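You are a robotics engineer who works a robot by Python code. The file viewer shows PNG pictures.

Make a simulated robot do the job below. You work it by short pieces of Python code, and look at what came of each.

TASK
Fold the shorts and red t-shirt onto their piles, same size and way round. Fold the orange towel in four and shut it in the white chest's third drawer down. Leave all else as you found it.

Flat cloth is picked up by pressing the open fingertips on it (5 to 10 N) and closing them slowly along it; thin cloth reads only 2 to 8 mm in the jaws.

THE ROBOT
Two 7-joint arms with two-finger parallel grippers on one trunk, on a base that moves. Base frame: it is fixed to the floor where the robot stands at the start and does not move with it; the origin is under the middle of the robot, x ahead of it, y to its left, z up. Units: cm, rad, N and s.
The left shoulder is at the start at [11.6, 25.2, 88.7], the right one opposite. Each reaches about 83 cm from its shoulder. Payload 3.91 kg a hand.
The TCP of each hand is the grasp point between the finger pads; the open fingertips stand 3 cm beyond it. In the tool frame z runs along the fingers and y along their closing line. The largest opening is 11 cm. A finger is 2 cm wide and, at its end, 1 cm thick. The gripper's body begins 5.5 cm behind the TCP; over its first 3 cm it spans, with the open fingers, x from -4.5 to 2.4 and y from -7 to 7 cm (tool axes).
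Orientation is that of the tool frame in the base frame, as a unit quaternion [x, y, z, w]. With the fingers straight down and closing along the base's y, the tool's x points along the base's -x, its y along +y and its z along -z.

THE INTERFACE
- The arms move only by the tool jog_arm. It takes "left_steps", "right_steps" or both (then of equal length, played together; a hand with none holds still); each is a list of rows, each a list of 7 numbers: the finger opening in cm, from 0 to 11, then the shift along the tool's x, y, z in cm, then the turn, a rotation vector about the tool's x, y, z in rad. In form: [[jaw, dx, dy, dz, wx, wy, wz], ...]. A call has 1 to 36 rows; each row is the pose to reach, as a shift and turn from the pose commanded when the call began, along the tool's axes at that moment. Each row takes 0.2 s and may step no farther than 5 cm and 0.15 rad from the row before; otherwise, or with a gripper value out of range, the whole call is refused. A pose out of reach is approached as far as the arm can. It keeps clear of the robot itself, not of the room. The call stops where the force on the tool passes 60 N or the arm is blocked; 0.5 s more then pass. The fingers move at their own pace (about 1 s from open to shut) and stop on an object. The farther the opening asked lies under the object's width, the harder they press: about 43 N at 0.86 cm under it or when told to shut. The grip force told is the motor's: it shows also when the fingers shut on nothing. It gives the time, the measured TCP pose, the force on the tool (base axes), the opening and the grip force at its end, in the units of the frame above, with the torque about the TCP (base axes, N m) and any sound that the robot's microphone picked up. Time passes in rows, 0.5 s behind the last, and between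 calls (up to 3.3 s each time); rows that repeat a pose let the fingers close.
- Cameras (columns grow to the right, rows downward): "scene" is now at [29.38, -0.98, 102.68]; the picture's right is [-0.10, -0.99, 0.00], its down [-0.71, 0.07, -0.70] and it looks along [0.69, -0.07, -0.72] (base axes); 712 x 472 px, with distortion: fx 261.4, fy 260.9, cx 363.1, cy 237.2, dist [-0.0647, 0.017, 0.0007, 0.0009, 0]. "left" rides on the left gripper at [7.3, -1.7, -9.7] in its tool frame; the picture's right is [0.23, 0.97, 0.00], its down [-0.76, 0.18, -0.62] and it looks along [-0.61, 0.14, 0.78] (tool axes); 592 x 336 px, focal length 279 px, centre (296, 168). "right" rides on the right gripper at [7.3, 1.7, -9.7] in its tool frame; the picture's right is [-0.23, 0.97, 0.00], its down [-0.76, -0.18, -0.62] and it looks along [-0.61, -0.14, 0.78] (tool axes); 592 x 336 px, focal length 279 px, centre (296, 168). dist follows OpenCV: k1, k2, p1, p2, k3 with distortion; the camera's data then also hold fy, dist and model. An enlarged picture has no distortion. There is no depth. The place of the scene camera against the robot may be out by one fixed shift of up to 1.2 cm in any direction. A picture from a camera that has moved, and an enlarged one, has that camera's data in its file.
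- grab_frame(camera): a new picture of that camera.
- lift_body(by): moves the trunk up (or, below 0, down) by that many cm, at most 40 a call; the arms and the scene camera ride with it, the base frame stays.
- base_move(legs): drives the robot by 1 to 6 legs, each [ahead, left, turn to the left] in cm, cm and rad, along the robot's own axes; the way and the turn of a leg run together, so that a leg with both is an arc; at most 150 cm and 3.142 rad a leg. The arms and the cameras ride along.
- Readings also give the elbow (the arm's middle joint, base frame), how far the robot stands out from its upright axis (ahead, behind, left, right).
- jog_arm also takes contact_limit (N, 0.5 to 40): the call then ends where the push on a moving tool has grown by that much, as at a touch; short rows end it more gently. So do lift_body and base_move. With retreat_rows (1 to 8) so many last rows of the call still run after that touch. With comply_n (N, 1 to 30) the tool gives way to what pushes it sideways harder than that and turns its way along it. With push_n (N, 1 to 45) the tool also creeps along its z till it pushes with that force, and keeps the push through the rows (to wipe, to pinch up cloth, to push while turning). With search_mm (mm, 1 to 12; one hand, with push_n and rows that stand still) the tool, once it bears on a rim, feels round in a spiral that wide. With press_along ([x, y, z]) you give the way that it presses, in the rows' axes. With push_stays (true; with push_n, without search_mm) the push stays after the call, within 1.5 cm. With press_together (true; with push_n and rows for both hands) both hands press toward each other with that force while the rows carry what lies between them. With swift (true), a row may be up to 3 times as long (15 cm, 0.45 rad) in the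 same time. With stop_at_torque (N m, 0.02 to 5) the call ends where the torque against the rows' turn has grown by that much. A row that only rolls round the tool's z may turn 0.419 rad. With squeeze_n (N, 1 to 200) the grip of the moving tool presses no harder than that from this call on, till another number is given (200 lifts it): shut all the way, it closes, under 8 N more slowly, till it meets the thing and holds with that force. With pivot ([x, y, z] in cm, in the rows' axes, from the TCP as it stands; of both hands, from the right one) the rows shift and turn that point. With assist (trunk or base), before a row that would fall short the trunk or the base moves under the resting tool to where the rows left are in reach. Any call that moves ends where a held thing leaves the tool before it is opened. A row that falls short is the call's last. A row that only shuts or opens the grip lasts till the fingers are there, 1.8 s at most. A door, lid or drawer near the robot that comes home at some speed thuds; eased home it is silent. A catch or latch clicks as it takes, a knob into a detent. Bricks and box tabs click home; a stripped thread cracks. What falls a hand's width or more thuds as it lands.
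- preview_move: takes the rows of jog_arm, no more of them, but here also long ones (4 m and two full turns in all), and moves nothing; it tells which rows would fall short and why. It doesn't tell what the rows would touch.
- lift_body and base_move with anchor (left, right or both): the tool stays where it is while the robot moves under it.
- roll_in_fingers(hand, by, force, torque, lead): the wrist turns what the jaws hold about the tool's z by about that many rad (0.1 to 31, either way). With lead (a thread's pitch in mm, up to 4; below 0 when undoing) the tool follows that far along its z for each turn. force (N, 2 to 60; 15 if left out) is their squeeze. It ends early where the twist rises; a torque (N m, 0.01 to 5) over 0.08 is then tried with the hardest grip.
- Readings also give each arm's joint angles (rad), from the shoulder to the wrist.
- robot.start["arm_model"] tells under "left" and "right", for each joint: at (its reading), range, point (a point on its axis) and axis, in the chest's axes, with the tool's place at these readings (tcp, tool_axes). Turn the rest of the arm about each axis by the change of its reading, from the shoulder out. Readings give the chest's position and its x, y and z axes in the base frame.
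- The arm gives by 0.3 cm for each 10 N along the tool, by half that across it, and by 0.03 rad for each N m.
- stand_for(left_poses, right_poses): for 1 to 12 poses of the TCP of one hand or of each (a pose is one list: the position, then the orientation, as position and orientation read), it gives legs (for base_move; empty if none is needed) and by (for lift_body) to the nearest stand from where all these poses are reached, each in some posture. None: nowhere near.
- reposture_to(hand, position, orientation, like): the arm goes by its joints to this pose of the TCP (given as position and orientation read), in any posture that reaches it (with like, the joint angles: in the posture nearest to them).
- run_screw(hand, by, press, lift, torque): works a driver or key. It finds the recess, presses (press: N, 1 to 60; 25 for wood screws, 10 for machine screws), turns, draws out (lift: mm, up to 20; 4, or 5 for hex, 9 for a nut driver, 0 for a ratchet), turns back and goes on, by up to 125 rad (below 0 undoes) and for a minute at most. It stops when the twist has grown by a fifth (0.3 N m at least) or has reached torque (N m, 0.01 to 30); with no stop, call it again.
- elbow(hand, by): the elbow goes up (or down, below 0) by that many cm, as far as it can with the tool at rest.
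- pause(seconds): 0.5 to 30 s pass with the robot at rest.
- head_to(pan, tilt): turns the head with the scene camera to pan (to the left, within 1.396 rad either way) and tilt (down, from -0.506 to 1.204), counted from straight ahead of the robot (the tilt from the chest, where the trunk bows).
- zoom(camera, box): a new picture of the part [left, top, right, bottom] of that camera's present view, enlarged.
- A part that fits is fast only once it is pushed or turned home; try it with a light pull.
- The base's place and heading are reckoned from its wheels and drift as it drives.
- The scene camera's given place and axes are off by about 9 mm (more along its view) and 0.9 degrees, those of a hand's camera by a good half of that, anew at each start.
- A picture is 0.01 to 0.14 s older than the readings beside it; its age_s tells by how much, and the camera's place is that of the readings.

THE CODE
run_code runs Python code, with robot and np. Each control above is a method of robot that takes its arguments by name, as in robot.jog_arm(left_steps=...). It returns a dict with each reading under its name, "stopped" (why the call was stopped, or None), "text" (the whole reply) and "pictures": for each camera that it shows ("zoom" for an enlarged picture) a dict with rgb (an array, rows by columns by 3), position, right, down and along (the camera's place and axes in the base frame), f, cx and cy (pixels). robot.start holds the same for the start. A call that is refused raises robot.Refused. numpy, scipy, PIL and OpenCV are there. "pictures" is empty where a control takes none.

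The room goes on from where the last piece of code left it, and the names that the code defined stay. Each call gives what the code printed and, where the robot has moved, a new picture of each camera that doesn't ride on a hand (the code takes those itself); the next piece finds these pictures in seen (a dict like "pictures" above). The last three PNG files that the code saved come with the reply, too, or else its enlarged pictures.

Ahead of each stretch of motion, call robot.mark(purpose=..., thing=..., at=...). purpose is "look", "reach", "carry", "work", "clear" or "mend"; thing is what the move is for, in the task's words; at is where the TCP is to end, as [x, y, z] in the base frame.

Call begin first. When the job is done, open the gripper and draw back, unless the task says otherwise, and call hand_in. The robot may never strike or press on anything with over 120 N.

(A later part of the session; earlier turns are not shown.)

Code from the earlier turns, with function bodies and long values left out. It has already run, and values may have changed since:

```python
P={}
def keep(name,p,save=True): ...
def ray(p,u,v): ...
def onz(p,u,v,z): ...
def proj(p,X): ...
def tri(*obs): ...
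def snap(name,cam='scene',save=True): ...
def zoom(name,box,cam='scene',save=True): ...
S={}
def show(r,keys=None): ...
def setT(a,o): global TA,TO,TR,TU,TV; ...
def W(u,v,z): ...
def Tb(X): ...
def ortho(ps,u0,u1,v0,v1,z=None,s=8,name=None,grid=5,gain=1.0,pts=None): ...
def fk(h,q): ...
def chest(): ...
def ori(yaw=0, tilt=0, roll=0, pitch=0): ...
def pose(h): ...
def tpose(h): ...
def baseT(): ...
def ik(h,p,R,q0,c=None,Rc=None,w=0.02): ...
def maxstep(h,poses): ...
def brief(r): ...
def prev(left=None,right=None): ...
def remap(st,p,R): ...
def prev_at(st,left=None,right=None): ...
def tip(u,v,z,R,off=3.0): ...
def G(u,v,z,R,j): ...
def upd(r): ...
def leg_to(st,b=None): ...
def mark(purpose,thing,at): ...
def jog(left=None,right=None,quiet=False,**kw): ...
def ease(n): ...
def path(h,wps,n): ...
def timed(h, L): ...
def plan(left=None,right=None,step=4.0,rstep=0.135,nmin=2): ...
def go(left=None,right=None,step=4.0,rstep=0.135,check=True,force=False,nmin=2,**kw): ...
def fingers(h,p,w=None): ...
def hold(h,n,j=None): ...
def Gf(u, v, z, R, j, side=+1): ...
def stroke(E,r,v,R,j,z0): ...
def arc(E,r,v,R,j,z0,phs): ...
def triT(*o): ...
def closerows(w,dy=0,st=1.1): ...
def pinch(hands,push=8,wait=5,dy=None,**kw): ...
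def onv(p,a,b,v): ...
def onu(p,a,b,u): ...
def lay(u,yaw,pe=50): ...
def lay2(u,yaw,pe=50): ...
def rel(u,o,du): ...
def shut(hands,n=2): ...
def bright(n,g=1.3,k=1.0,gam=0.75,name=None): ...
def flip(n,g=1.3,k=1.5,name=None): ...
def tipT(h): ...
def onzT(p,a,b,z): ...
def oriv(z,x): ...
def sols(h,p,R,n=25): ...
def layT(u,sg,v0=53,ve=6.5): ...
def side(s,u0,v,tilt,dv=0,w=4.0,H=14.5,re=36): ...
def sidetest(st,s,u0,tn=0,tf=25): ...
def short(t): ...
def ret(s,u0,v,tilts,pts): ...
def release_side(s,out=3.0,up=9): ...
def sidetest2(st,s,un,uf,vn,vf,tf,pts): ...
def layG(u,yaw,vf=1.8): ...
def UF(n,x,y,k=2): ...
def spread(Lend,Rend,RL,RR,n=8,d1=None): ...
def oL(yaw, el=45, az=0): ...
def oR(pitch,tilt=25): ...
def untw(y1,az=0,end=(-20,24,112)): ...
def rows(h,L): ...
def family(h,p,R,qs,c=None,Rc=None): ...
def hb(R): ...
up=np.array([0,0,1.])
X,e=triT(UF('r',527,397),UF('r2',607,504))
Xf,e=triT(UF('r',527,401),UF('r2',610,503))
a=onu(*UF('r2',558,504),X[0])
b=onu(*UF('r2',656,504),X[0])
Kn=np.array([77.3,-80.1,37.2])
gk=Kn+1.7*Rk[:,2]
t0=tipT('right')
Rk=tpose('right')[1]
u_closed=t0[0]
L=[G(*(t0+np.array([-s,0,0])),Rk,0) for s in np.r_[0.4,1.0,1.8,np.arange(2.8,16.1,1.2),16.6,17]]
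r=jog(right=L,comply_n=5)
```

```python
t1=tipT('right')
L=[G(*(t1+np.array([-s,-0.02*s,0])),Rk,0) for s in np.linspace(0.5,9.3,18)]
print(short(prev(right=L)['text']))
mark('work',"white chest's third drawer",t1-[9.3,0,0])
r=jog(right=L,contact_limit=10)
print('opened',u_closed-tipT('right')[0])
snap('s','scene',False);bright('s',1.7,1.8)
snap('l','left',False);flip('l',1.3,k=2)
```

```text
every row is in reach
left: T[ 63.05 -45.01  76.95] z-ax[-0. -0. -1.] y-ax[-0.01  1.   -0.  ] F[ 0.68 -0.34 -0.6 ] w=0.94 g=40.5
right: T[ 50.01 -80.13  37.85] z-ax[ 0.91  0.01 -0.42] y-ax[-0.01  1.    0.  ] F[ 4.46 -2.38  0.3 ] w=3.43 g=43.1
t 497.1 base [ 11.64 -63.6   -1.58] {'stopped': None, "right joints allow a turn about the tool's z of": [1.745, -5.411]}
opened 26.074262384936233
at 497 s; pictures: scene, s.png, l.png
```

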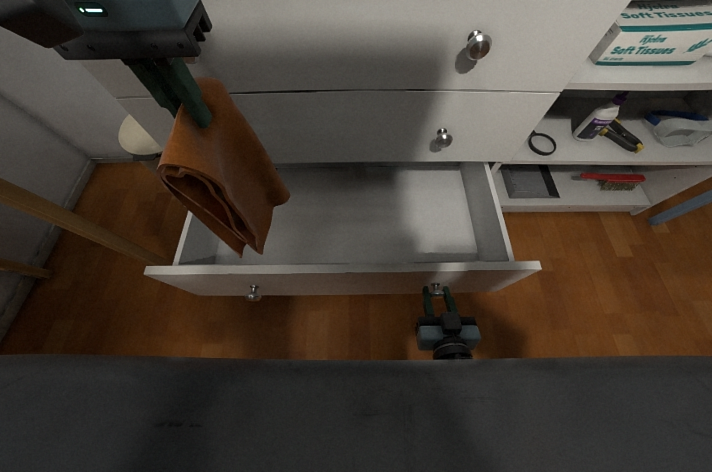

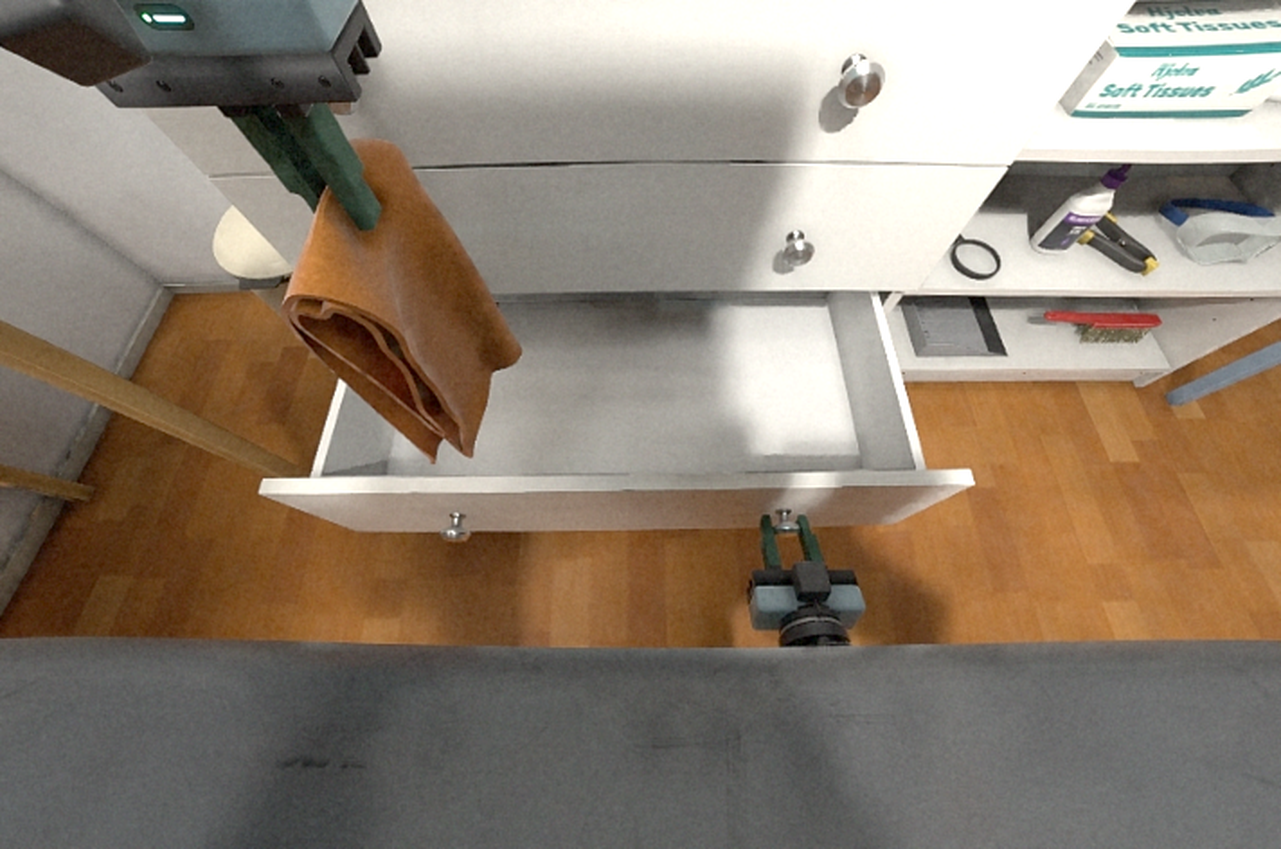

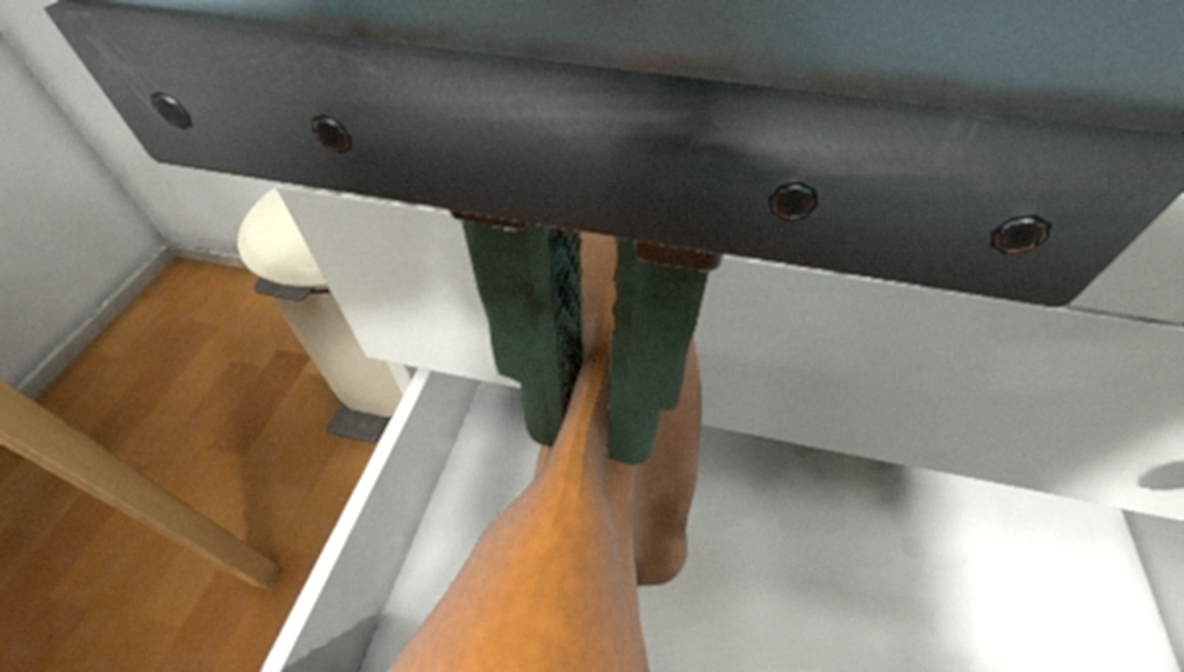

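```python
def plane(p,a,b):
    o,d1=ray(p,*a);_,d2=ray(p,*b);n=np.cross(d1@TR,d2@TR);n/=np.linalg.norm(n);return n,n@Tb(o)
def line(pl1,pl2,u):
    A=np.array([pl1[0],pl2[0],[1,0,0]]);return np.linalg.solve(A,[pl1[1],pl2[1],u])
k=1.8;sp=lambda x,y:(x/k,y/k);lp=lambda x,y:UF('l',x,y)[1:]
for nm,s_,l_ in[('right floor',[(827,296),(861,466)],[(1122,511),(1180,655)]),('left floor',[(394,432),(387,472)],[(478,382),(360,668)]),('left top',[(345,385),(320,474)],[(428,373),(280,668)])]:
    print(nm,[np.round(line(plane(P['s'],sp(*s_[0]),sp(*s_[1])),plane(P['l'],lp(*l_[0]),lp(*l_[1])),u),1) for u in (62,70,78)])
for z in (29,30,31,32):print(z,'R',onzT(P['s'],*sp(845,380),z),'L',onzT(P['s'],*sp(390,455),z),'Lcam',onzT(*UF('l',420,520),z))
print('front top',[np.round(onzT(P['s'],*sp(x,y),47),1) for x,y in[(262,479),(260,493),(970,469),(975,485),(320,476),(913,469)]])
print('far corner',triT((P['s'],*sp(515,358)),UF('l',675,575)))
for uu in (55,56,57):print(uu,onu(P['s'],*sp(433,463),uu),onu(P['s'],*sp(471,457),uu),onu(P['s'],*sp(283,310),uu))
zoom('z',[140,60,320,280]);bright('z',1.9,1.5)
```

```text
right floor [array([ 62. , -91.5,  35.6]), array([ 70. , -91.8,  35. ]), array([ 78. , -92. ,  34.3])]
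left floor [array([ 62. , -27.2,  34.9]), array([ 70. , -27.7,  36.5]), array([ 78. , -28.1,  38.1])]
left top [array([ 62. , -27.1,  47.2]), array([ 70. , -27.3,  47.5]), array([ 78. , -27.4,  47.9])]
29 R [ 77.53 -94.69  29.  ] L [ 64.48 -23.61  29.  ] Lcam [ 72.1  -24.72  29.  ]
30 R [ 76.96 -94.22  30.  ] L [ 64.1  -24.22  30.  ] Lcam [ 71.81 -25.1   30.  ]
31 R [ 76.38 -93.75  31.  ] L [ 63.73 -24.83  31.  ] Lcam [ 71.53 -25.48  31.  ]
32 R [ 75.81 -93.27  32.  ] L [ 63.36 -25.44  32.  ] Lcam [ 71.25 -25.86  32.  ]
front top [array([ 54.9, -20.5,  47. ]), array([ 53.3, -20.8,  47. ]), array([ 56.1, -98.4,  47. ]), array([ 54.3, -98.4,  47. ]), array([ 55.3, -27.2,  47. ]), array([ 56.2, -91.9,  47. ])]
far corner (array([ 65.59, -49.45,  54.01]), [0.18, 0.18])
55 [ 55.   -42.27  52.16] [ 55.   -46.66  53.88] [ 55.   -44.44  75.79]
56 [ 56.   -40.85  49.34] [ 56.   -45.53  51.17] [ 56.   -43.16  74.54]
57 [ 57.   -39.43  46.52] [ 57.   -44.4   48.47] [ 57.   -41.88  73.28]
at 497 s; pictures: z.png
```

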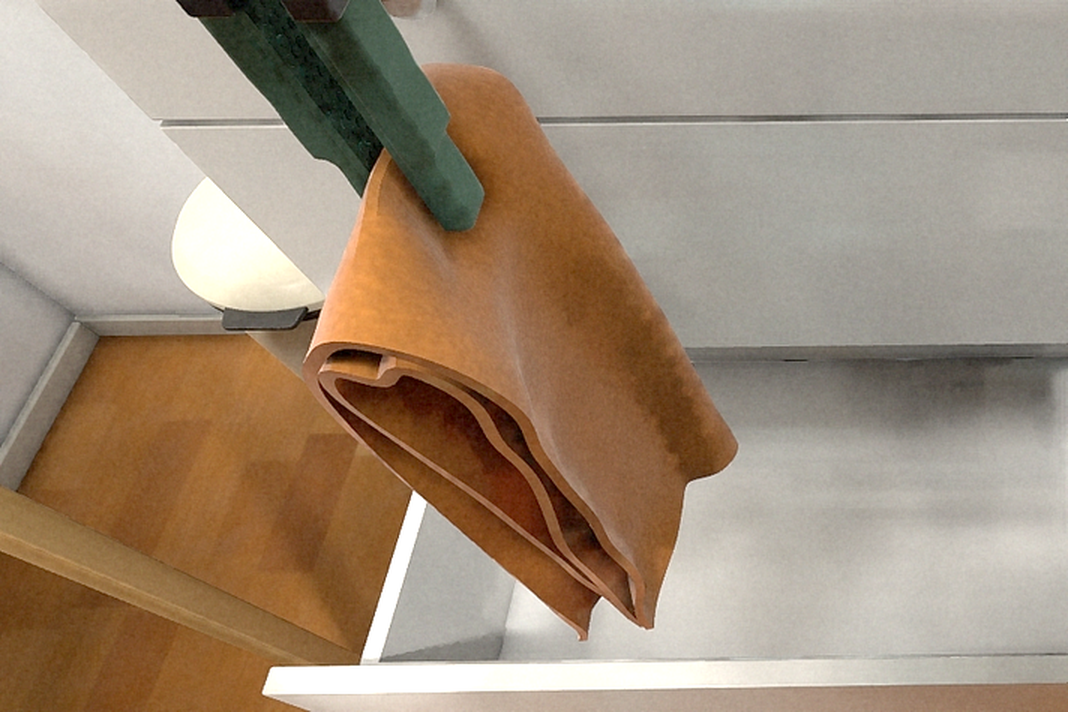

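```python
oD=lambda p:ori(yaw=-90,pitch=-p)
P['lA']=P['l'];P['sA']=P['s']
U0=67.5
La=[G(66.5,-52,73,oD(0),0),G(U0,-62,69.5,oD(2),0),G(U0,-73,64,oD(5),0),G(U0,-79,60,oD(8),0)]
Lb=[G(U0,v,z,oD(p),0) for v,z,p in[(-77,55.5,10),(-69,51.5,14),(-61,43.5,28),(-53,35.3,48),(-48,36.5,48)]]
print(short(prev(left=La+Lb)['text']))
mark('carry','orange towel',(U0,-79,60))
r=go(left=La,step=2.2)
if r:
    print(Tb(S['left_elbow']),S['left_joint angles'])
    snap('s','scene',False);bright('s',1.7,1.8)
    snap('l','left',False);flip('l',1.2,k=2)
```

```text
every row is in reach
left: T[ 67.44 -78.58  62.86] z-ax[ 0.   -0.13 -0.99] y-ax[ 0.    0.99 -0.13] F[ 0.61  0.06 -0.4 ] w=0.94 g=40.1
right: T[ 50.   -80.13  37.85] z-ax[ 0.91  0.01 -0.42] y-ax[-0.01  1.    0.  ] F[ 4.12 -3.06  0.3 ] w=3.43 g=43.1
t 501.9 base [ 11.65 -63.6   -1.58] {'stopped': None, "left joints allow a turn about the tool's z of": [4.189, -1.745]}
[ 56.59 -47.19  81.39] [2.253, -0.171, -1.522, 1.14, 1.496, -1.464, 1.304]
at 504 s; pictures: scene, s.png, l.png
```

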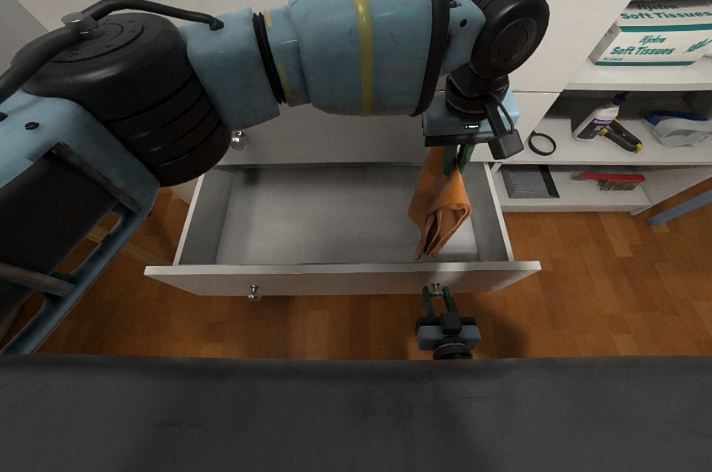

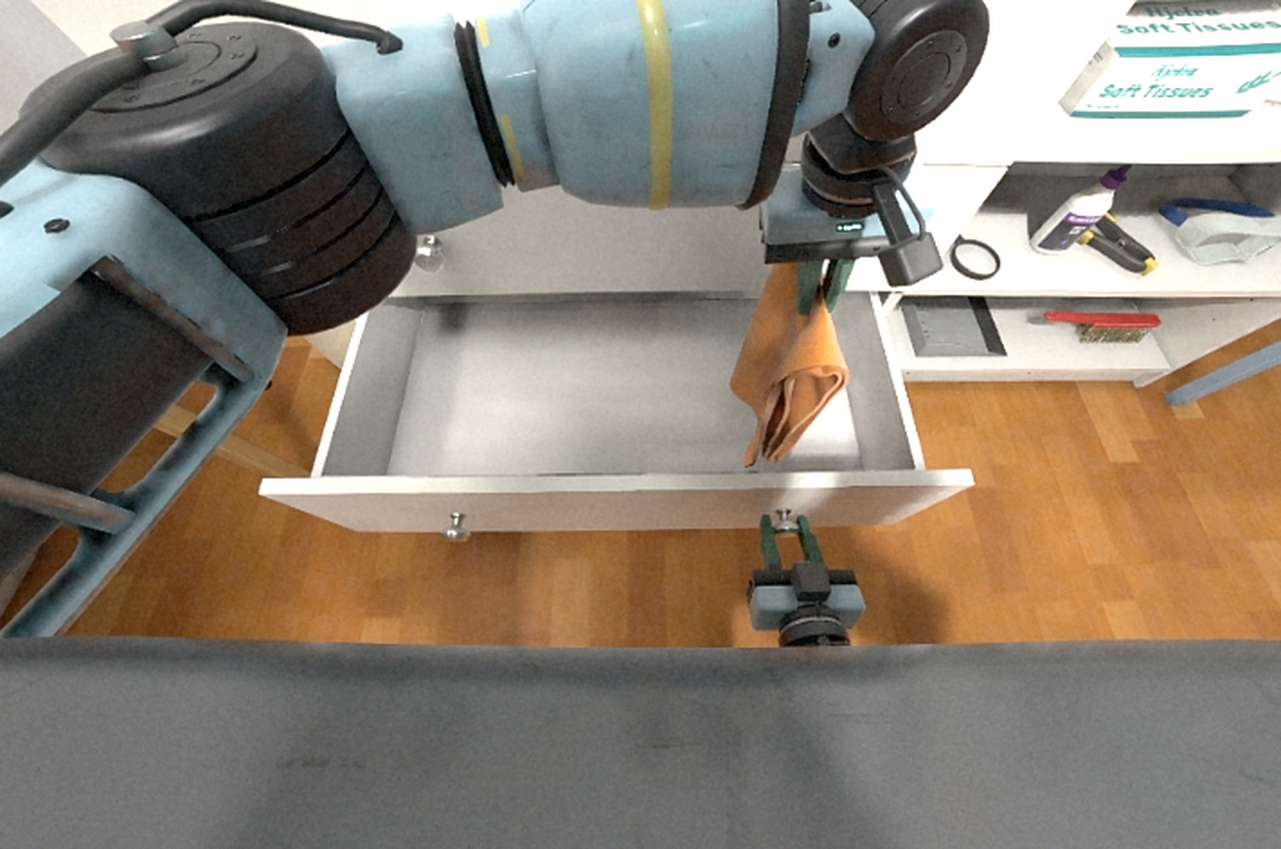

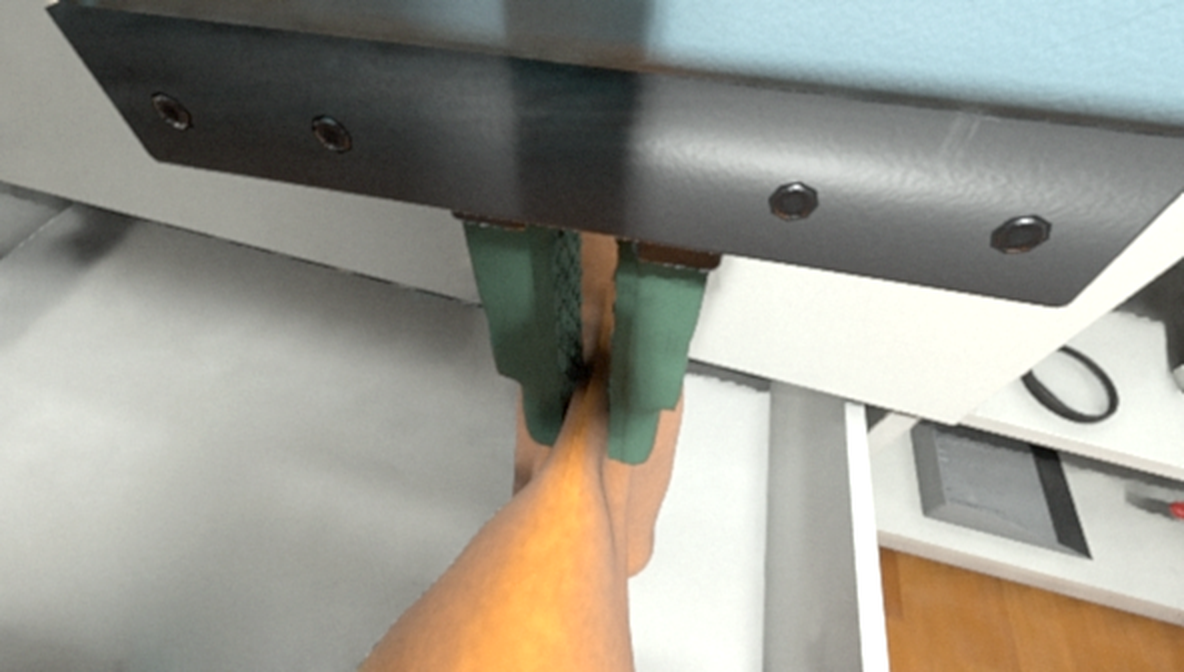

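```python
lA=lambda x,y:UF('lA',x,y)[1:]
print('right floor',[np.round(line(plane(P['lA'],lA(1122,511),lA(1180,655)),plane(P['l'],lp(769,395),lp(764,660)),u),1) for u in (76,82,88)])
print('left floor',[np.round(line(plane(P['lA'],lA(478,382),lA(360,668)),plane(P['l'],lp(72,206),lp(2,258)),u),1) for u in (80,85,90)])
for z in (32,33,34):print(z,onzT(*UF('l',766,560),z),onzT(*UF('lA',1150,580),z),'back',onzT(*UF('l',768,393),z),onzT(P['s'],*sp(826,298),z))
for z in (43,44,45,46):print('wall top',z,onzT(*UF('l',856,560),z),onzT(*UF('lA',358,505),z))
zoom('z',[380,130,500,280]);bright('z',1.5,1.5)
```

```text
right floor [array([ 76. , -94.1,  32.1]), array([ 82. , -94.1,  31.8]), array([ 88. , -94.2,  31.5])]
left floor [array([ 80. , -25.5,  31.2]), array([ 85. , -25.3,  30.9]), array([ 90. , -25.1,  30.7])]
32 [ 75.35 -94.15  32.  ] [ 81.77 -93.95  32.  ] back [ 90.08 -93.84  32.  ] [ 91.77 -92.84  32.  ]
33 [ 74.97 -93.77  33.  ] [ 81.3  -93.09  33.  ] back [ 89.34 -93.48  33.  ] [ 90.94 -92.37  33.  ]
34 [ 74.6 -93.4  34. ] [ 80.82 -92.23  34.  ] back [ 88.61 -93.11  34.  ] [ 90.12 -91.91  34.  ]
wall top 43 [ 72.57 -95.02  43.  ] [ 68.1  -24.73  43.  ]
wall top 44 [ 72.15 -94.48  44.  ] [ 67.81 -25.23  44.  ]
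wall top 45 [ 71.73 -93.94  45.  ] [ 67.53 -25.74  45.  ]
wall top 46 [ 71.31 -93.39  46.  ] [ 67.25 -26.24  46.  ]
at 504 s; pictures: z.png
```

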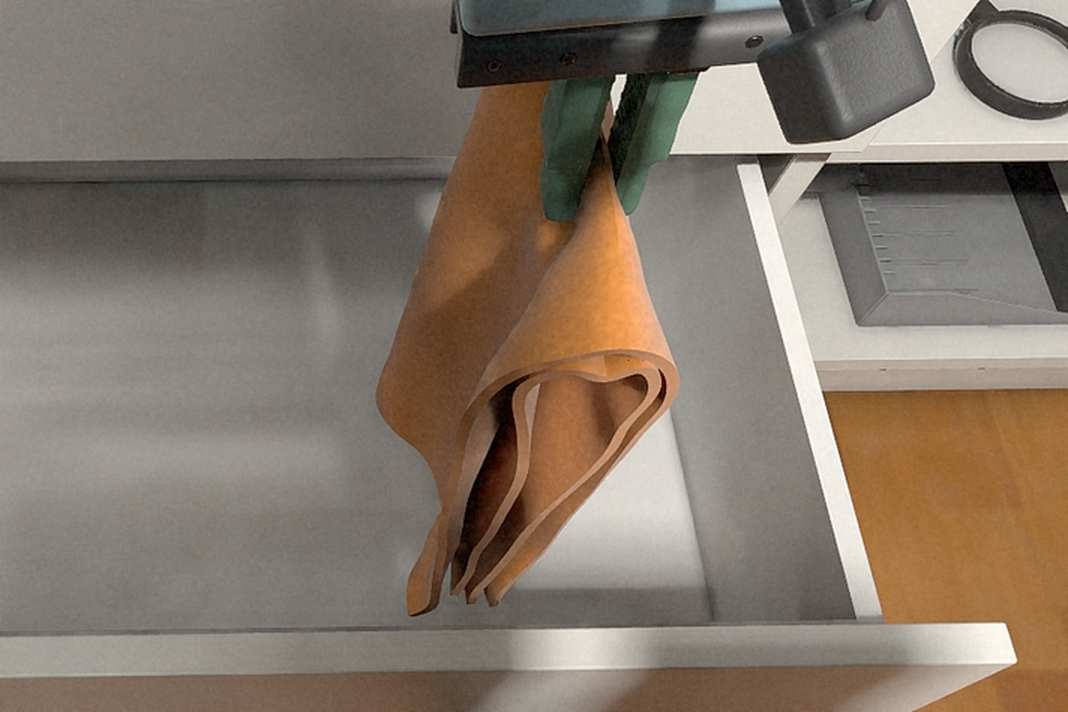

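```python
c0,Rc0=chest();qs=np.array(S['left_joint angles'])
for v,z,p in[(-53,34.3,45),(-48.5,35.5,45)]:
    R=oD(p);pp=G(U0,v,z,R,0)[0]
    for q3,q,e in family('left',pp,R,qs):
        if -1.9<q3<-0.5:
            pts=np.array([Tb(c0+Rc0@x) for x in fk('left',q)[2]]);el,wr=pts[3],pts[5]
            seg=[el+(wr-el)*t for t in np.linspace(0,1,21)]
            dfront=min(np.hypot(max(0,abs(s[0]-55)-1),s[2]-47) for s in seg);dside=min(np.hypot(s[1]+25,s[2]-44.5) for s in seg if s[0]>54)
            print(v,q3,e,'elbow',el.round(),'wrist',wr.round(),round(dfront,1),round(dside,1))
```

```text
-53 -1.8 0.0 elbow [ 49. -22.  69.] wrist [ 67. -37.  50.] 10.1 12.8
-53 -1.5 0.0 elbow [ 46. -21.  66.] wrist [ 67. -37.  50.] 9.1 12.4
-53 -1.2 0.0 elbow [ 44. -22.  62.] wrist [ 67. -37.  50.] 7.8 11.8
-53 -0.9 0.0 elbow [ 41. -24.  59.] wrist [ 68. -37.  50.] 6.6 11.6
-53 -0.6 0.0 elbow [ 39. -27.  56.] wrist [ 67. -37.  50.] 5.3 11.3
-48.5 -1.8 0.0 elbow [ 48. -19.  70.] wrist [ 67. -33.  51.] 10.8 10.4
-48.5 -1.5 0.0 elbow [ 45. -19.  67.] wrist [ 68. -33.  51.] 10.1 10.5
-48.5 -1.2 0.0 elbow [ 43. -20.  64.] wrist [ 68. -33.  51.] 9.1 10.5
-48.5 -0.9 0.0 elbow [ 41. -21.  61.] wrist [ 68. -33.  51.] 7.9 10.3
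-48.5 -0.6 0.0 elbow [ 39. -24.  58.] wrist [ 68. -33.  51.] 6.7 10.2
at 504 s; pictures: none, as the robot has not moved
```

```python
Lb=[G(U0,v,z,oD(p),0) for v,z,p in[(-78,55.5,8),(-73.5,52.8,10),(-66,48.8,16),(-60,43,26)]]
mark('carry','orange towel',(U0,-52.5,34.3))
r=go(left=Lb,step=1.2,rstep=0.08)
if r:
    print(Tb(S['left_elbow']),S['left_joint angles'])
    zoom('z',[300,130,500,280]);bright('z',1.5,1.6)
    snap('l','left',False);flip('l',1.2,k=2)
```

```text
left: T[ 67.48 -58.66  45.65] z-ax[ 0.   -0.44 -0.9 ] y-ax[-0.    0.9  -0.44] F[ 0.59 -0.24 -0.2 ] w=0.94 g=39.2
right: T[ 49.97 -80.13  37.85] z-ax[ 0.91  0.   -0.42] y-ax[-0.  1.  0.] F[ 3.86 -2.44  0.2 ] w=3.43 g=42.8
t 510.2 base [ 11.64 -63.6   -1.58] {'stopped': None, "left joints allow a turn about the tool's z of": [4.014, -2.094]}
[ 51.54 -24.96  70.2 ] [1.864, 0.508, -1.546, 1.571, 1.391, -0.969, 1.004]
at 511 s; pictures: scene, z.png, l.png
```

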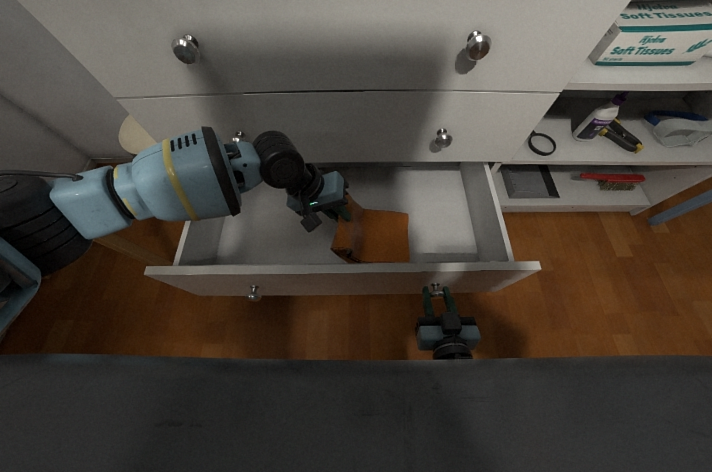

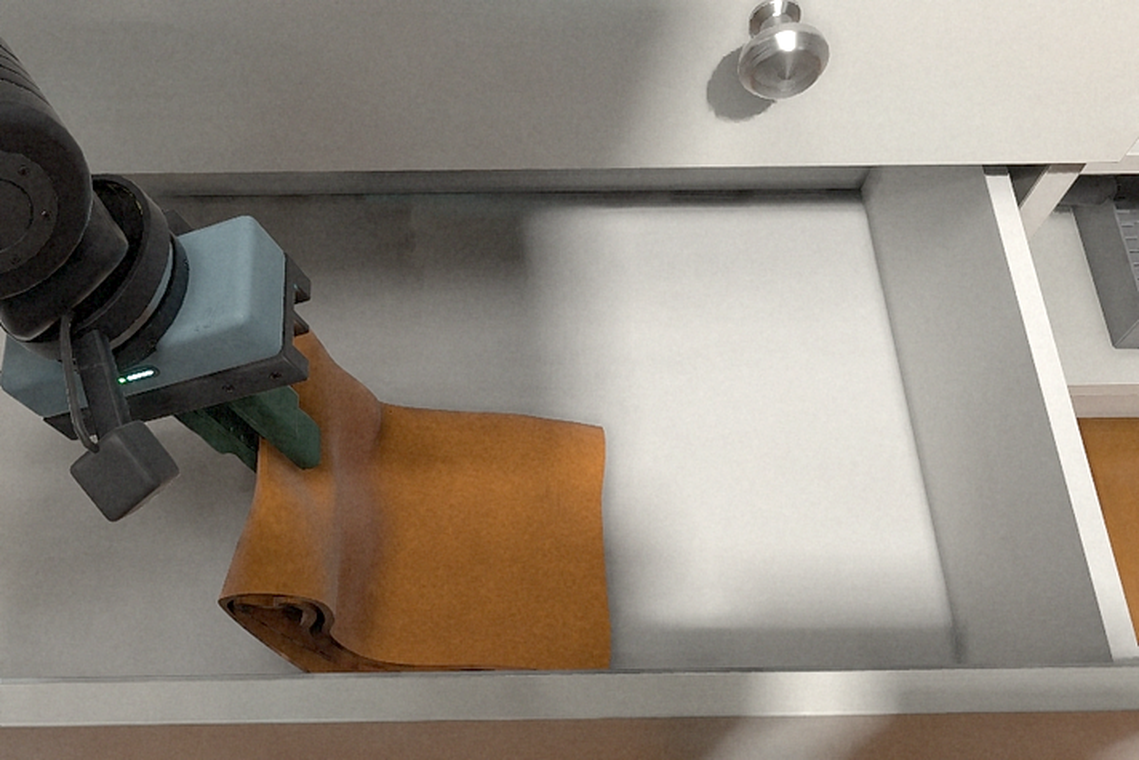

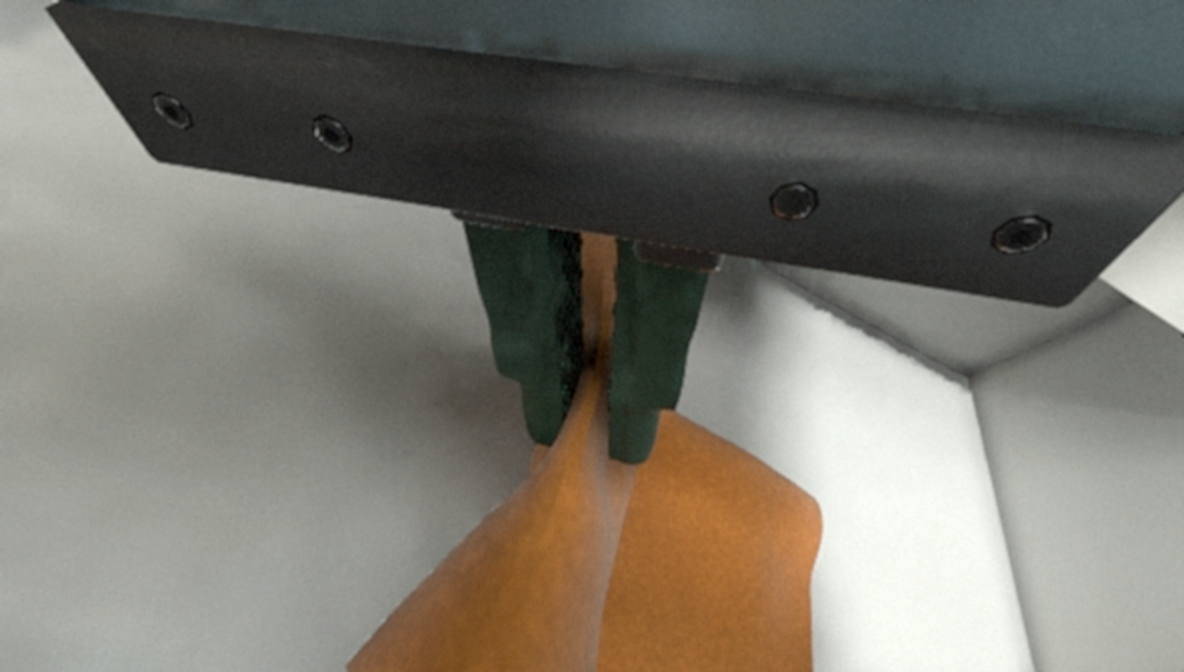

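```python
for x,y in[(604,430),(610,660),(385,404)]:print(onzT(P['z'],x/1.6,y/1.6,33.8))
print(onzT(*UF('l',820,510),34),onzT(*UF('l',811,660),33.8),triT((P['z'],602/1.6,432/1.6),UF('l',818,505)))
print('back corner',triT(UF('l',972,385),(P['z'],862/1.6,194/1.6)))
```

```text
[ 73.79 -75.74  33.8 ]
[ 60.73 -75.13  33.8 ]
[ 75.4  -63.92  33.8 ]
[ 73.26 -76.21  34.  ] [ 66.28 -75.71  33.8 ] (array([ 73.11, -75.45,  34.69]), [0.06, 0.06])
back corner (array([ 90.04, -92.45,  33.01]), [0.22, 0.22])
at 511 s; pictures: none, as the robot has not moved
```

```python
Lb=[G(U0,-56.5,39.3,oD(35),0),G(U0,-54,36.5,oD(42),0),G(U0,-52.8,34.6,oD(45),0)]
r=go(left=Lb,step=0.7,rstep=0.05,contact_limit=5)
if r:
    print(tipT('left'),Tb(S['left_elbow']),S['left_joint angles'])
    zoom('z',[260,130,460,280]);bright('z',1.8,1.6)
    snap('l','left',False);flip('l',1.3,k=2)
```

```text
left: T[ 67.44 -50.82  36.67] z-ax[-0.   -0.71 -0.71] y-ax[-0.    0.71 -0.71] F[ 0.69 -0.14 -0.5 ] w=0.94 g=39.9
right: T[ 49.96 -80.13  37.87] z-ax[ 0.91  0.   -0.42] y-ax[-0.  1.  0.] F[ 3.33 -2.81  0.1 ] w=3.43 g=43.1
t 516.1 base [ 11.64 -63.6   -1.58] {'stopped': None, "left joints allow a turn about the tool's z of": [3.142, -3.316]}
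[ 67.43 -52.94  34.55] [ 44.85 -21.5   63.8 ] [1.536, 0.621, -1.325, 1.283, 1.859, -0.799, 0.194]
at 516 s; pictures: scene, z.png, l.png
```

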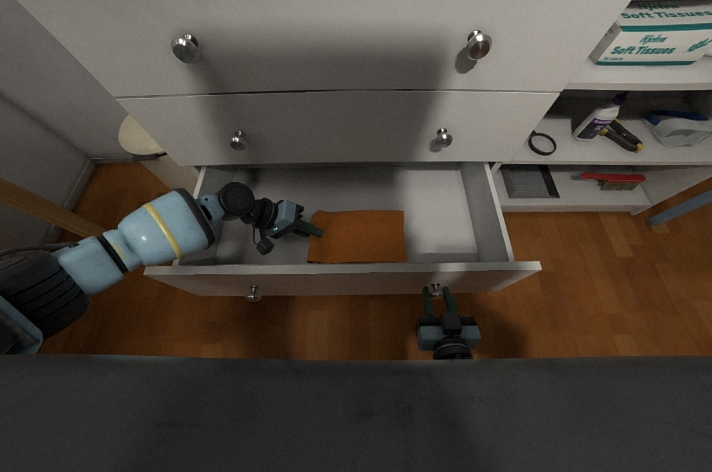

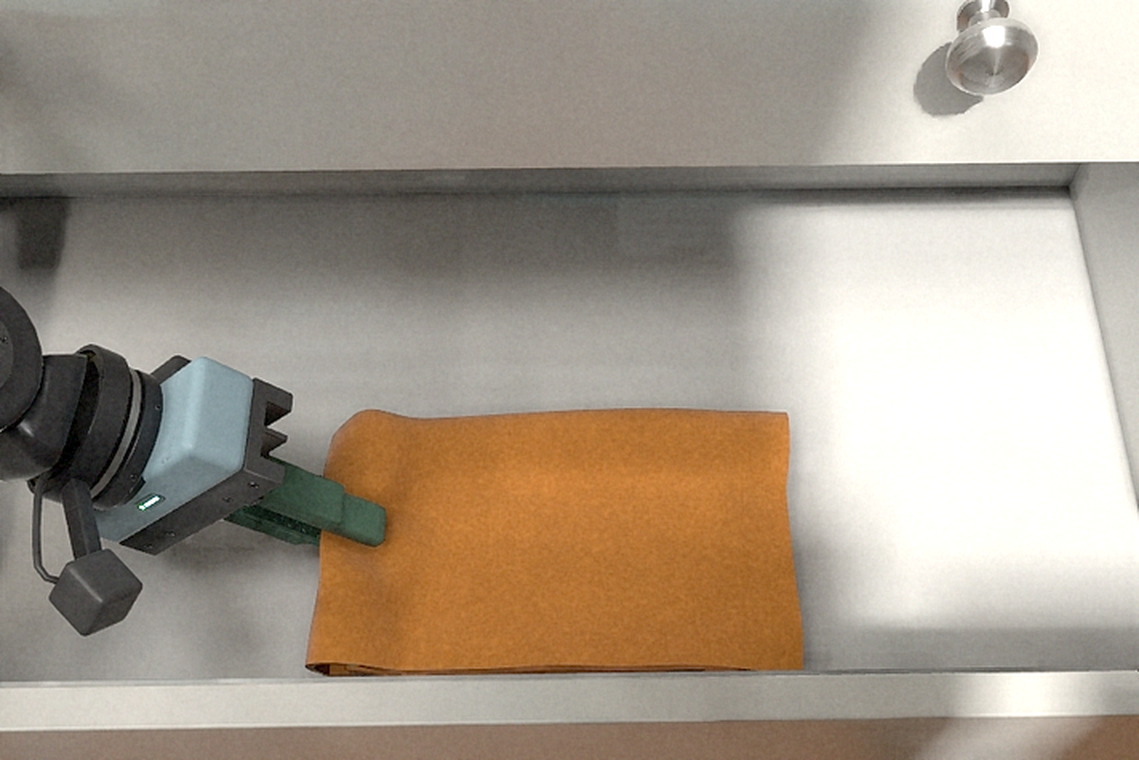

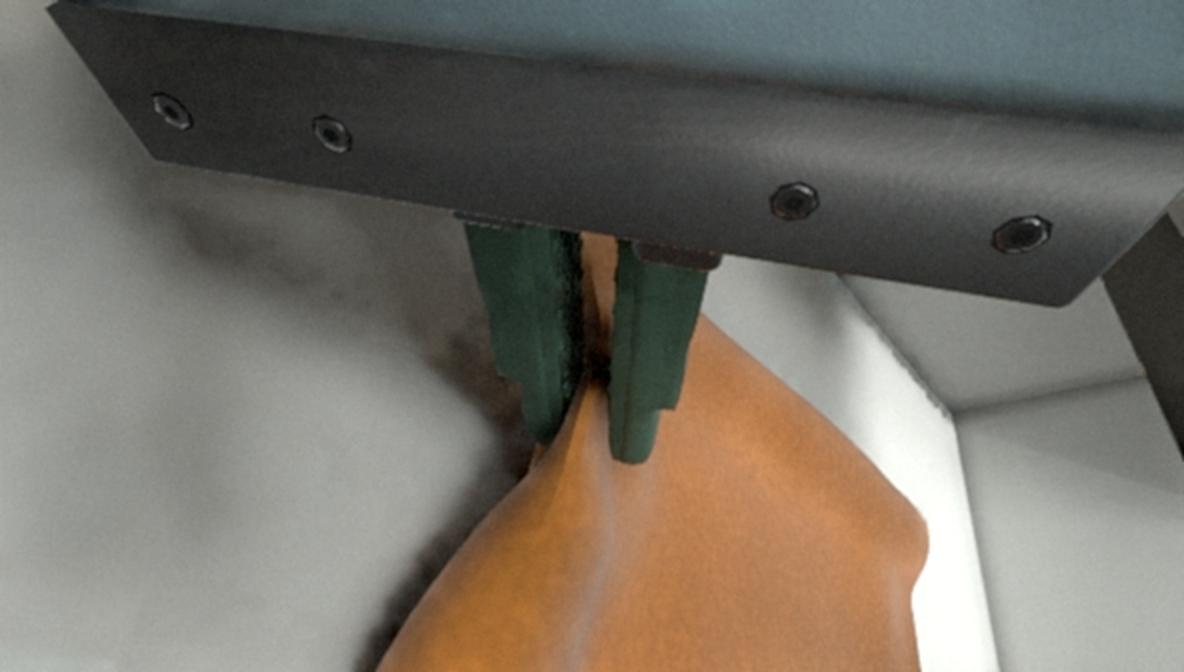

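```python
def mask(p):
    a=p['rgb'].astype(float);return (a[...,0]>1.35*a[...,2]+4)&(a[...,0]>1.12*a[...,1])
mz=mask(P['z']);ml=mask(P['l'])[::-1,::-1]
xs=np.arange(235,490);ytop=np.array([230+np.argmax(mz[230:,x]) for x in xs])-0.5
for x in range(355,464,9):
    y=150+np.argmax(ml[150:,x])-0.5
    o,d=ray(P['l'],591-x,335-y);ts=np.arange(10,40,0.05);X=o+ts[:,None]*d;uv=proj(P['z'],X)
    err=np.abs(uv[:,1]-np.interp(uv[:,0],xs,ytop));i=np.argmin(err);print(x*2,y*2,np.round(Tb(X[i]),1),round(err[i],1))
print('back corner',triT(UF('l',955,414),(P['z'],1070/1.6,190/1.6)))
zoom('z2',[330,200,420,275]);bright('z2',2.2,1.6)
```

```text
710 321.0 [ 74.5 -57.7  34. ] 0.1
728 337.0 [ 74.6 -58.9  34. ] 0.0
746 351.0 [ 74.7 -60.   34.1] 0.0
764 367.0 [ 74.8 -61.4  34.1] 0.0
782 381.0 [ 74.6 -62.4  34.3] 0.1
800 395.0 [ 74.7 -63.6  34.4] 0.1
818 411.0 [ 74.8 -65.2  34.4] 0.0
836 427.0 [ 74.7 -66.5  34.5] 0.0
854 445.0 [ 74.7 -68.3  34.5] 0.0
872 463.0 [ 74.5 -69.8  34.7] 0.0
890 483.0 [ 74.5 -71.7  34.6] 0.0
908 501.0 [ 74.4 -73.6  34.7] 0.1
926 529.0 [ 74.8 -77.8  33.9] 0.0
back corner (array([ 91.02, -92.62,  32.54]), [0.19, 0.19])
at 516 s; pictures: z2.png
```

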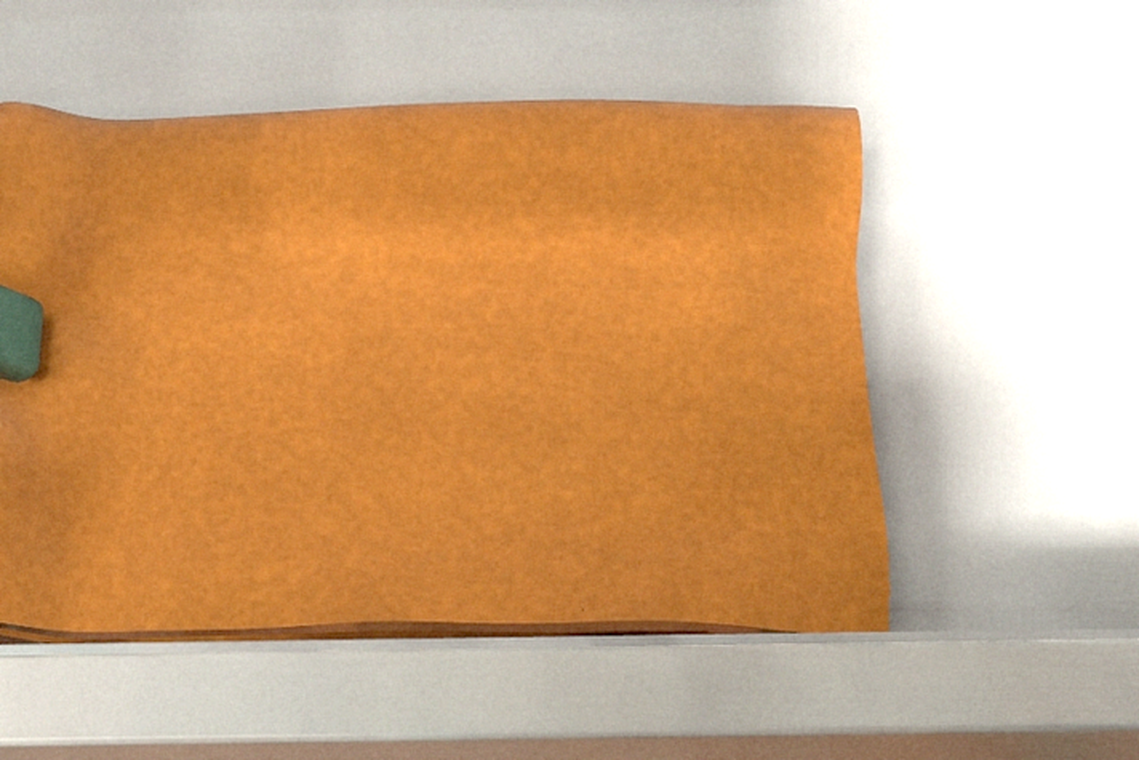

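```python
tl_=tipT('left');RL=tpose('left')[1];dl=np.array([0,1.,0])
Ls=[G(*tl_,RL,1.8),G(*(tl_+0.2*dl),RL,2.6),G(*(tl_+0.4*dl),RL,2.6)]+[G(*(tl_+0.1*up*s+s*dl),RL,2.6) for s in (1.1,2.0,3.0,4.0)]+[G(*(tl_+1.3*up+4.7*dl),RL,2.6)]
L2=[G(67.5,-47.5,40,oD(40),3),G(67,-47,47,oD(30),3.5),G(64,-46,55,oD(18),4),G(58,-44,61,ori(yaw=-90,tilt=10,pitch=-8),4)]
t=prev(left=Ls+L2)['text'];print(short(t))
if 'every row' in t:
    mark('clear','orange towel',(58,-44,61))
    r=jog(left=Ls,quiet=True)
    snap('l0','left',False);flip('l0',1.3,k=1.5)
    if not r['stopped']:
        r=go(left=L2,step=3)
    zoom('z',[260,130,460,280]);bright('z',1.8,1.6)
    snap('l','left',False);flip('l',1.3,k=1.5)
```

```text
every row is in reach
left: T[ 57.42 -43.61  63.91] z-ax[ 0.17 -0.14 -0.97] y-ax[-0.    0.99 -0.14] F[ 0.99 -0.16 -0.1 ] w=3.94 g=0.0
right: T[ 49.94 -80.13  37.87] z-ax[ 0.91  0.01 -0.42] y-ax[-0.01  1.    0.  ] F[ 2.43 -2.86 -0.1 ] w=3.43 g=42.9
t 525.9 base [ 11.64 -63.6   -1.58] {'stopped': None, "left joints allow a turn about the tool's z of": [4.363, -1.571]}
at 526 s; pictures: scene, l0.png, z.png, l.png
```

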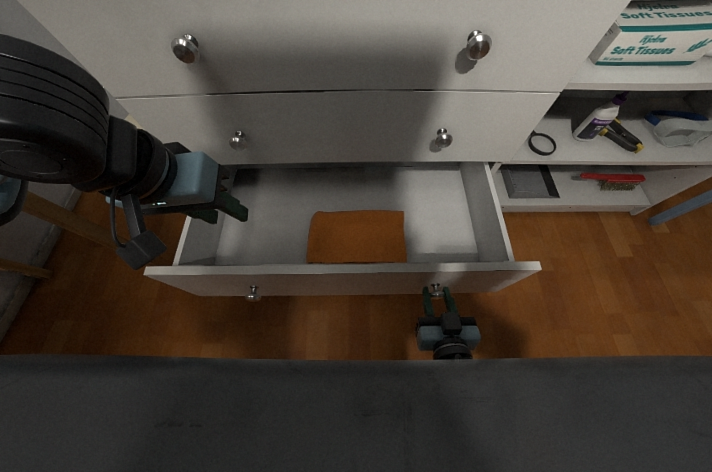

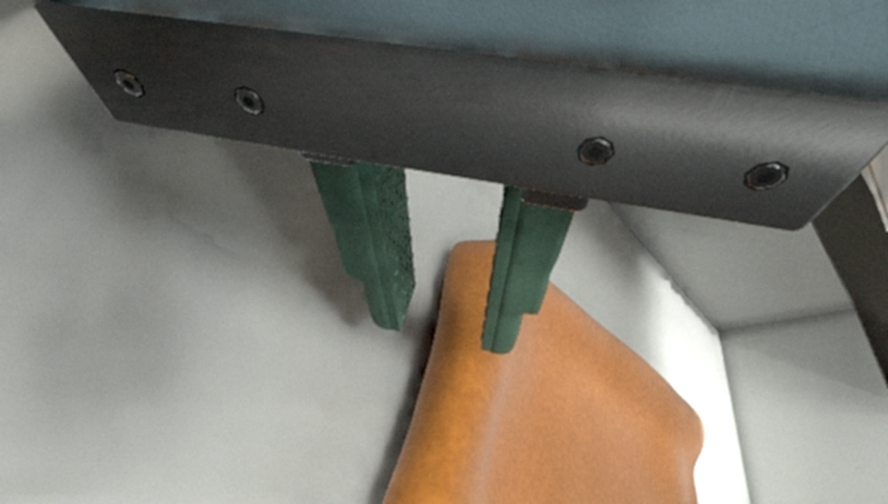

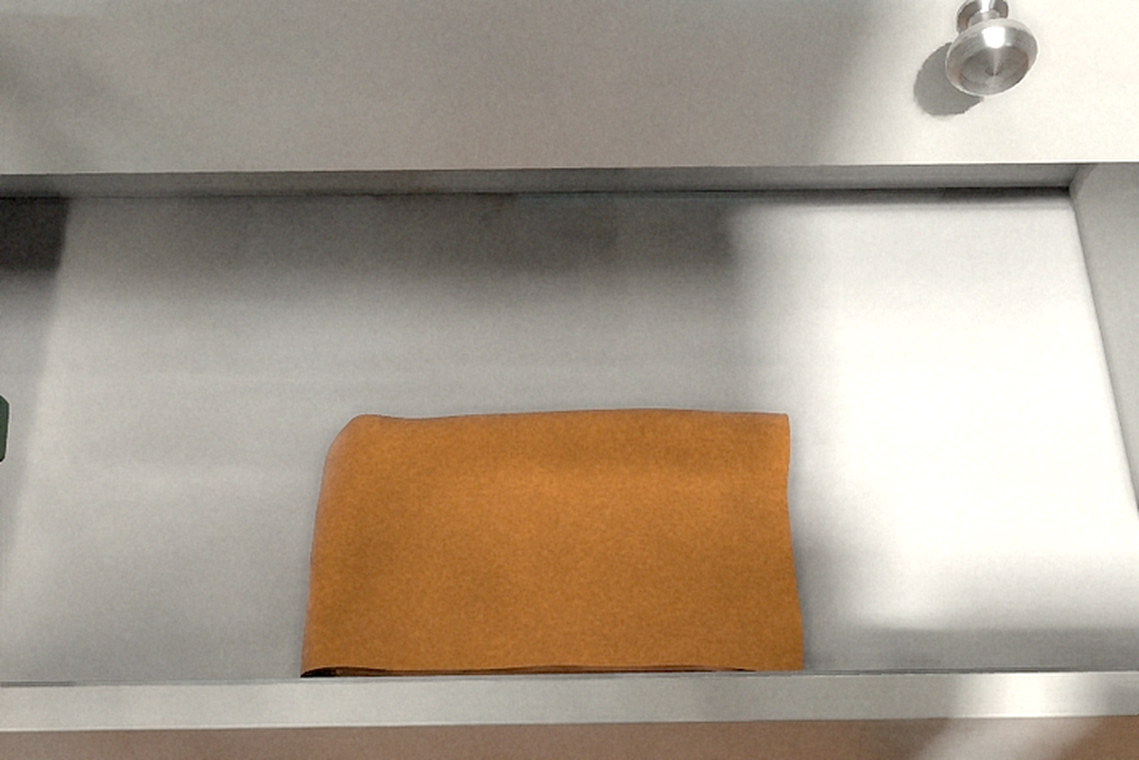

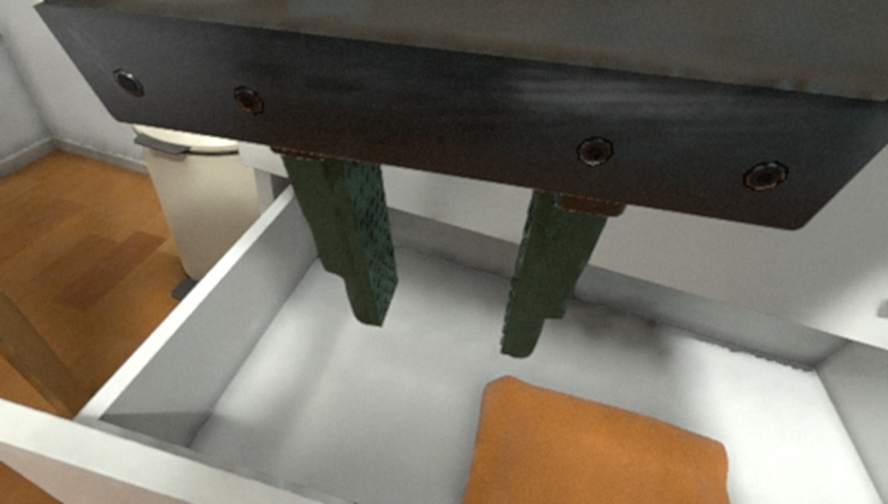

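```python
C=[onzT(P['z'],x/1.6,y/1.6,34) for x,y in[(335,418),(789,414),(803,671),(302,673)]]
print(np.round(C,1),[round(float(np.linalg.norm(C[i]-C[(i+1)%4])),1) for i in range(4)])
t2=tipT('right');Rk=tpose('right')[1];D=u_closed-t2[0];print(D,t2,t0)
ss=np.r_[0.4,1.0,1.8,np.arange(2.8,D-3.4,1.2),D-2.9,D-2.3,D-2.0]
L=[G(*(t2+np.array([s,0.010*s,-0.003*s])),Rk,0) for s in ss]
mark('work',"white chest's third drawer",t0)
r=jog(right=L,comply_n=5)
if not r['stopped']:
    t3=tipT('right');Rk=tpose('right')[1]
    r=jog(right=[G(*(t3+np.array([s,0,0])),Rk,0) for s in np.arange(0.25,3.3,0.25)],contact_limit=9)
    print('left to go',u_closed-tipT('right')[0]);print(r['text'][:200])
snap('r','right',False);flip('r',1.1,k=1.5)
snap('s','scene',False);bright('s',1.7,1.6)
```

```text
[[ 74.3 -50.2  34. ]
 [ 74.6 -74.6  34. ]
 [ 60.1 -74.4  34. ]
 [ 60.  -49.8  34. ]] [24.4, 14.5, 24.6, 14.4]
26.149760018546772 [ 52.66 -80.11  36.6 ] [ 78.81 -79.84  36.51]
left: T[ 57.39 -43.6   63.9 ] z-ax[ 0.17 -0.14 -0.98] y-ax[-0.    0.99 -0.14] F[ 0.88 -0.36 -0.3 ] w=3.94 g=0.1
right: T[ 73.68 -79.84  37.79] z-ax[ 0.9   0.   -0.43] y-ax[-0.  1.  0.] F[-5.02  3.02  0.5 ] w=3.43 g=43.1
t 530.9 base [ 11.64 -63.6   -1.57] {'stopped': None, "right joints allow a turn about the tool's z of": [2.967, -5.585]}
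left: T[ 57.4  -43.6   63.89] z-ax[ 0.17 -0.14 -0.98] y-ax[-0.    0.99 -0.14] F[ 0.78 -0.35 -0.3 ] w=3.94 g=0.1
right: T[ 76.05 -79.79  37.79] z-ax[ 0.91  0.   -0.43] y-ax[-0.  1.  0.] F[-0.78  1.95  0.2 ] w=3.43 g=42.6
t 533.8 base [ 11.66 -63.6   -1.57] {'stopped': "stopped in row 12 (right hand): the force on the tool changed by as much as was asked; the commanded pose now lies on the row's line, as far along as the tool got", "right joints allow a turn about the tool's z of": [2.967, -5.585], 'heard': 'click', 'stopped in row 12 (right hand)': "the force on the tool changed by as much as was asked; the commanded pose now lies on the row's line, as far along as the tool got"}
left to go 0.039703417907830385
time_s: 533.8
left_position: [14.99, -2.06, 63.89]
left_orientation: [-0.038, 0.993, -0.068, 0.088]
left_wrist_force: [0.8, -0.3, -0.3]
left_ft_torque: [0.07, 0.11, 0.0]
left_gripper_width: 3.94
left_
at 534 s; pictures: scene, r.png, s.png
```

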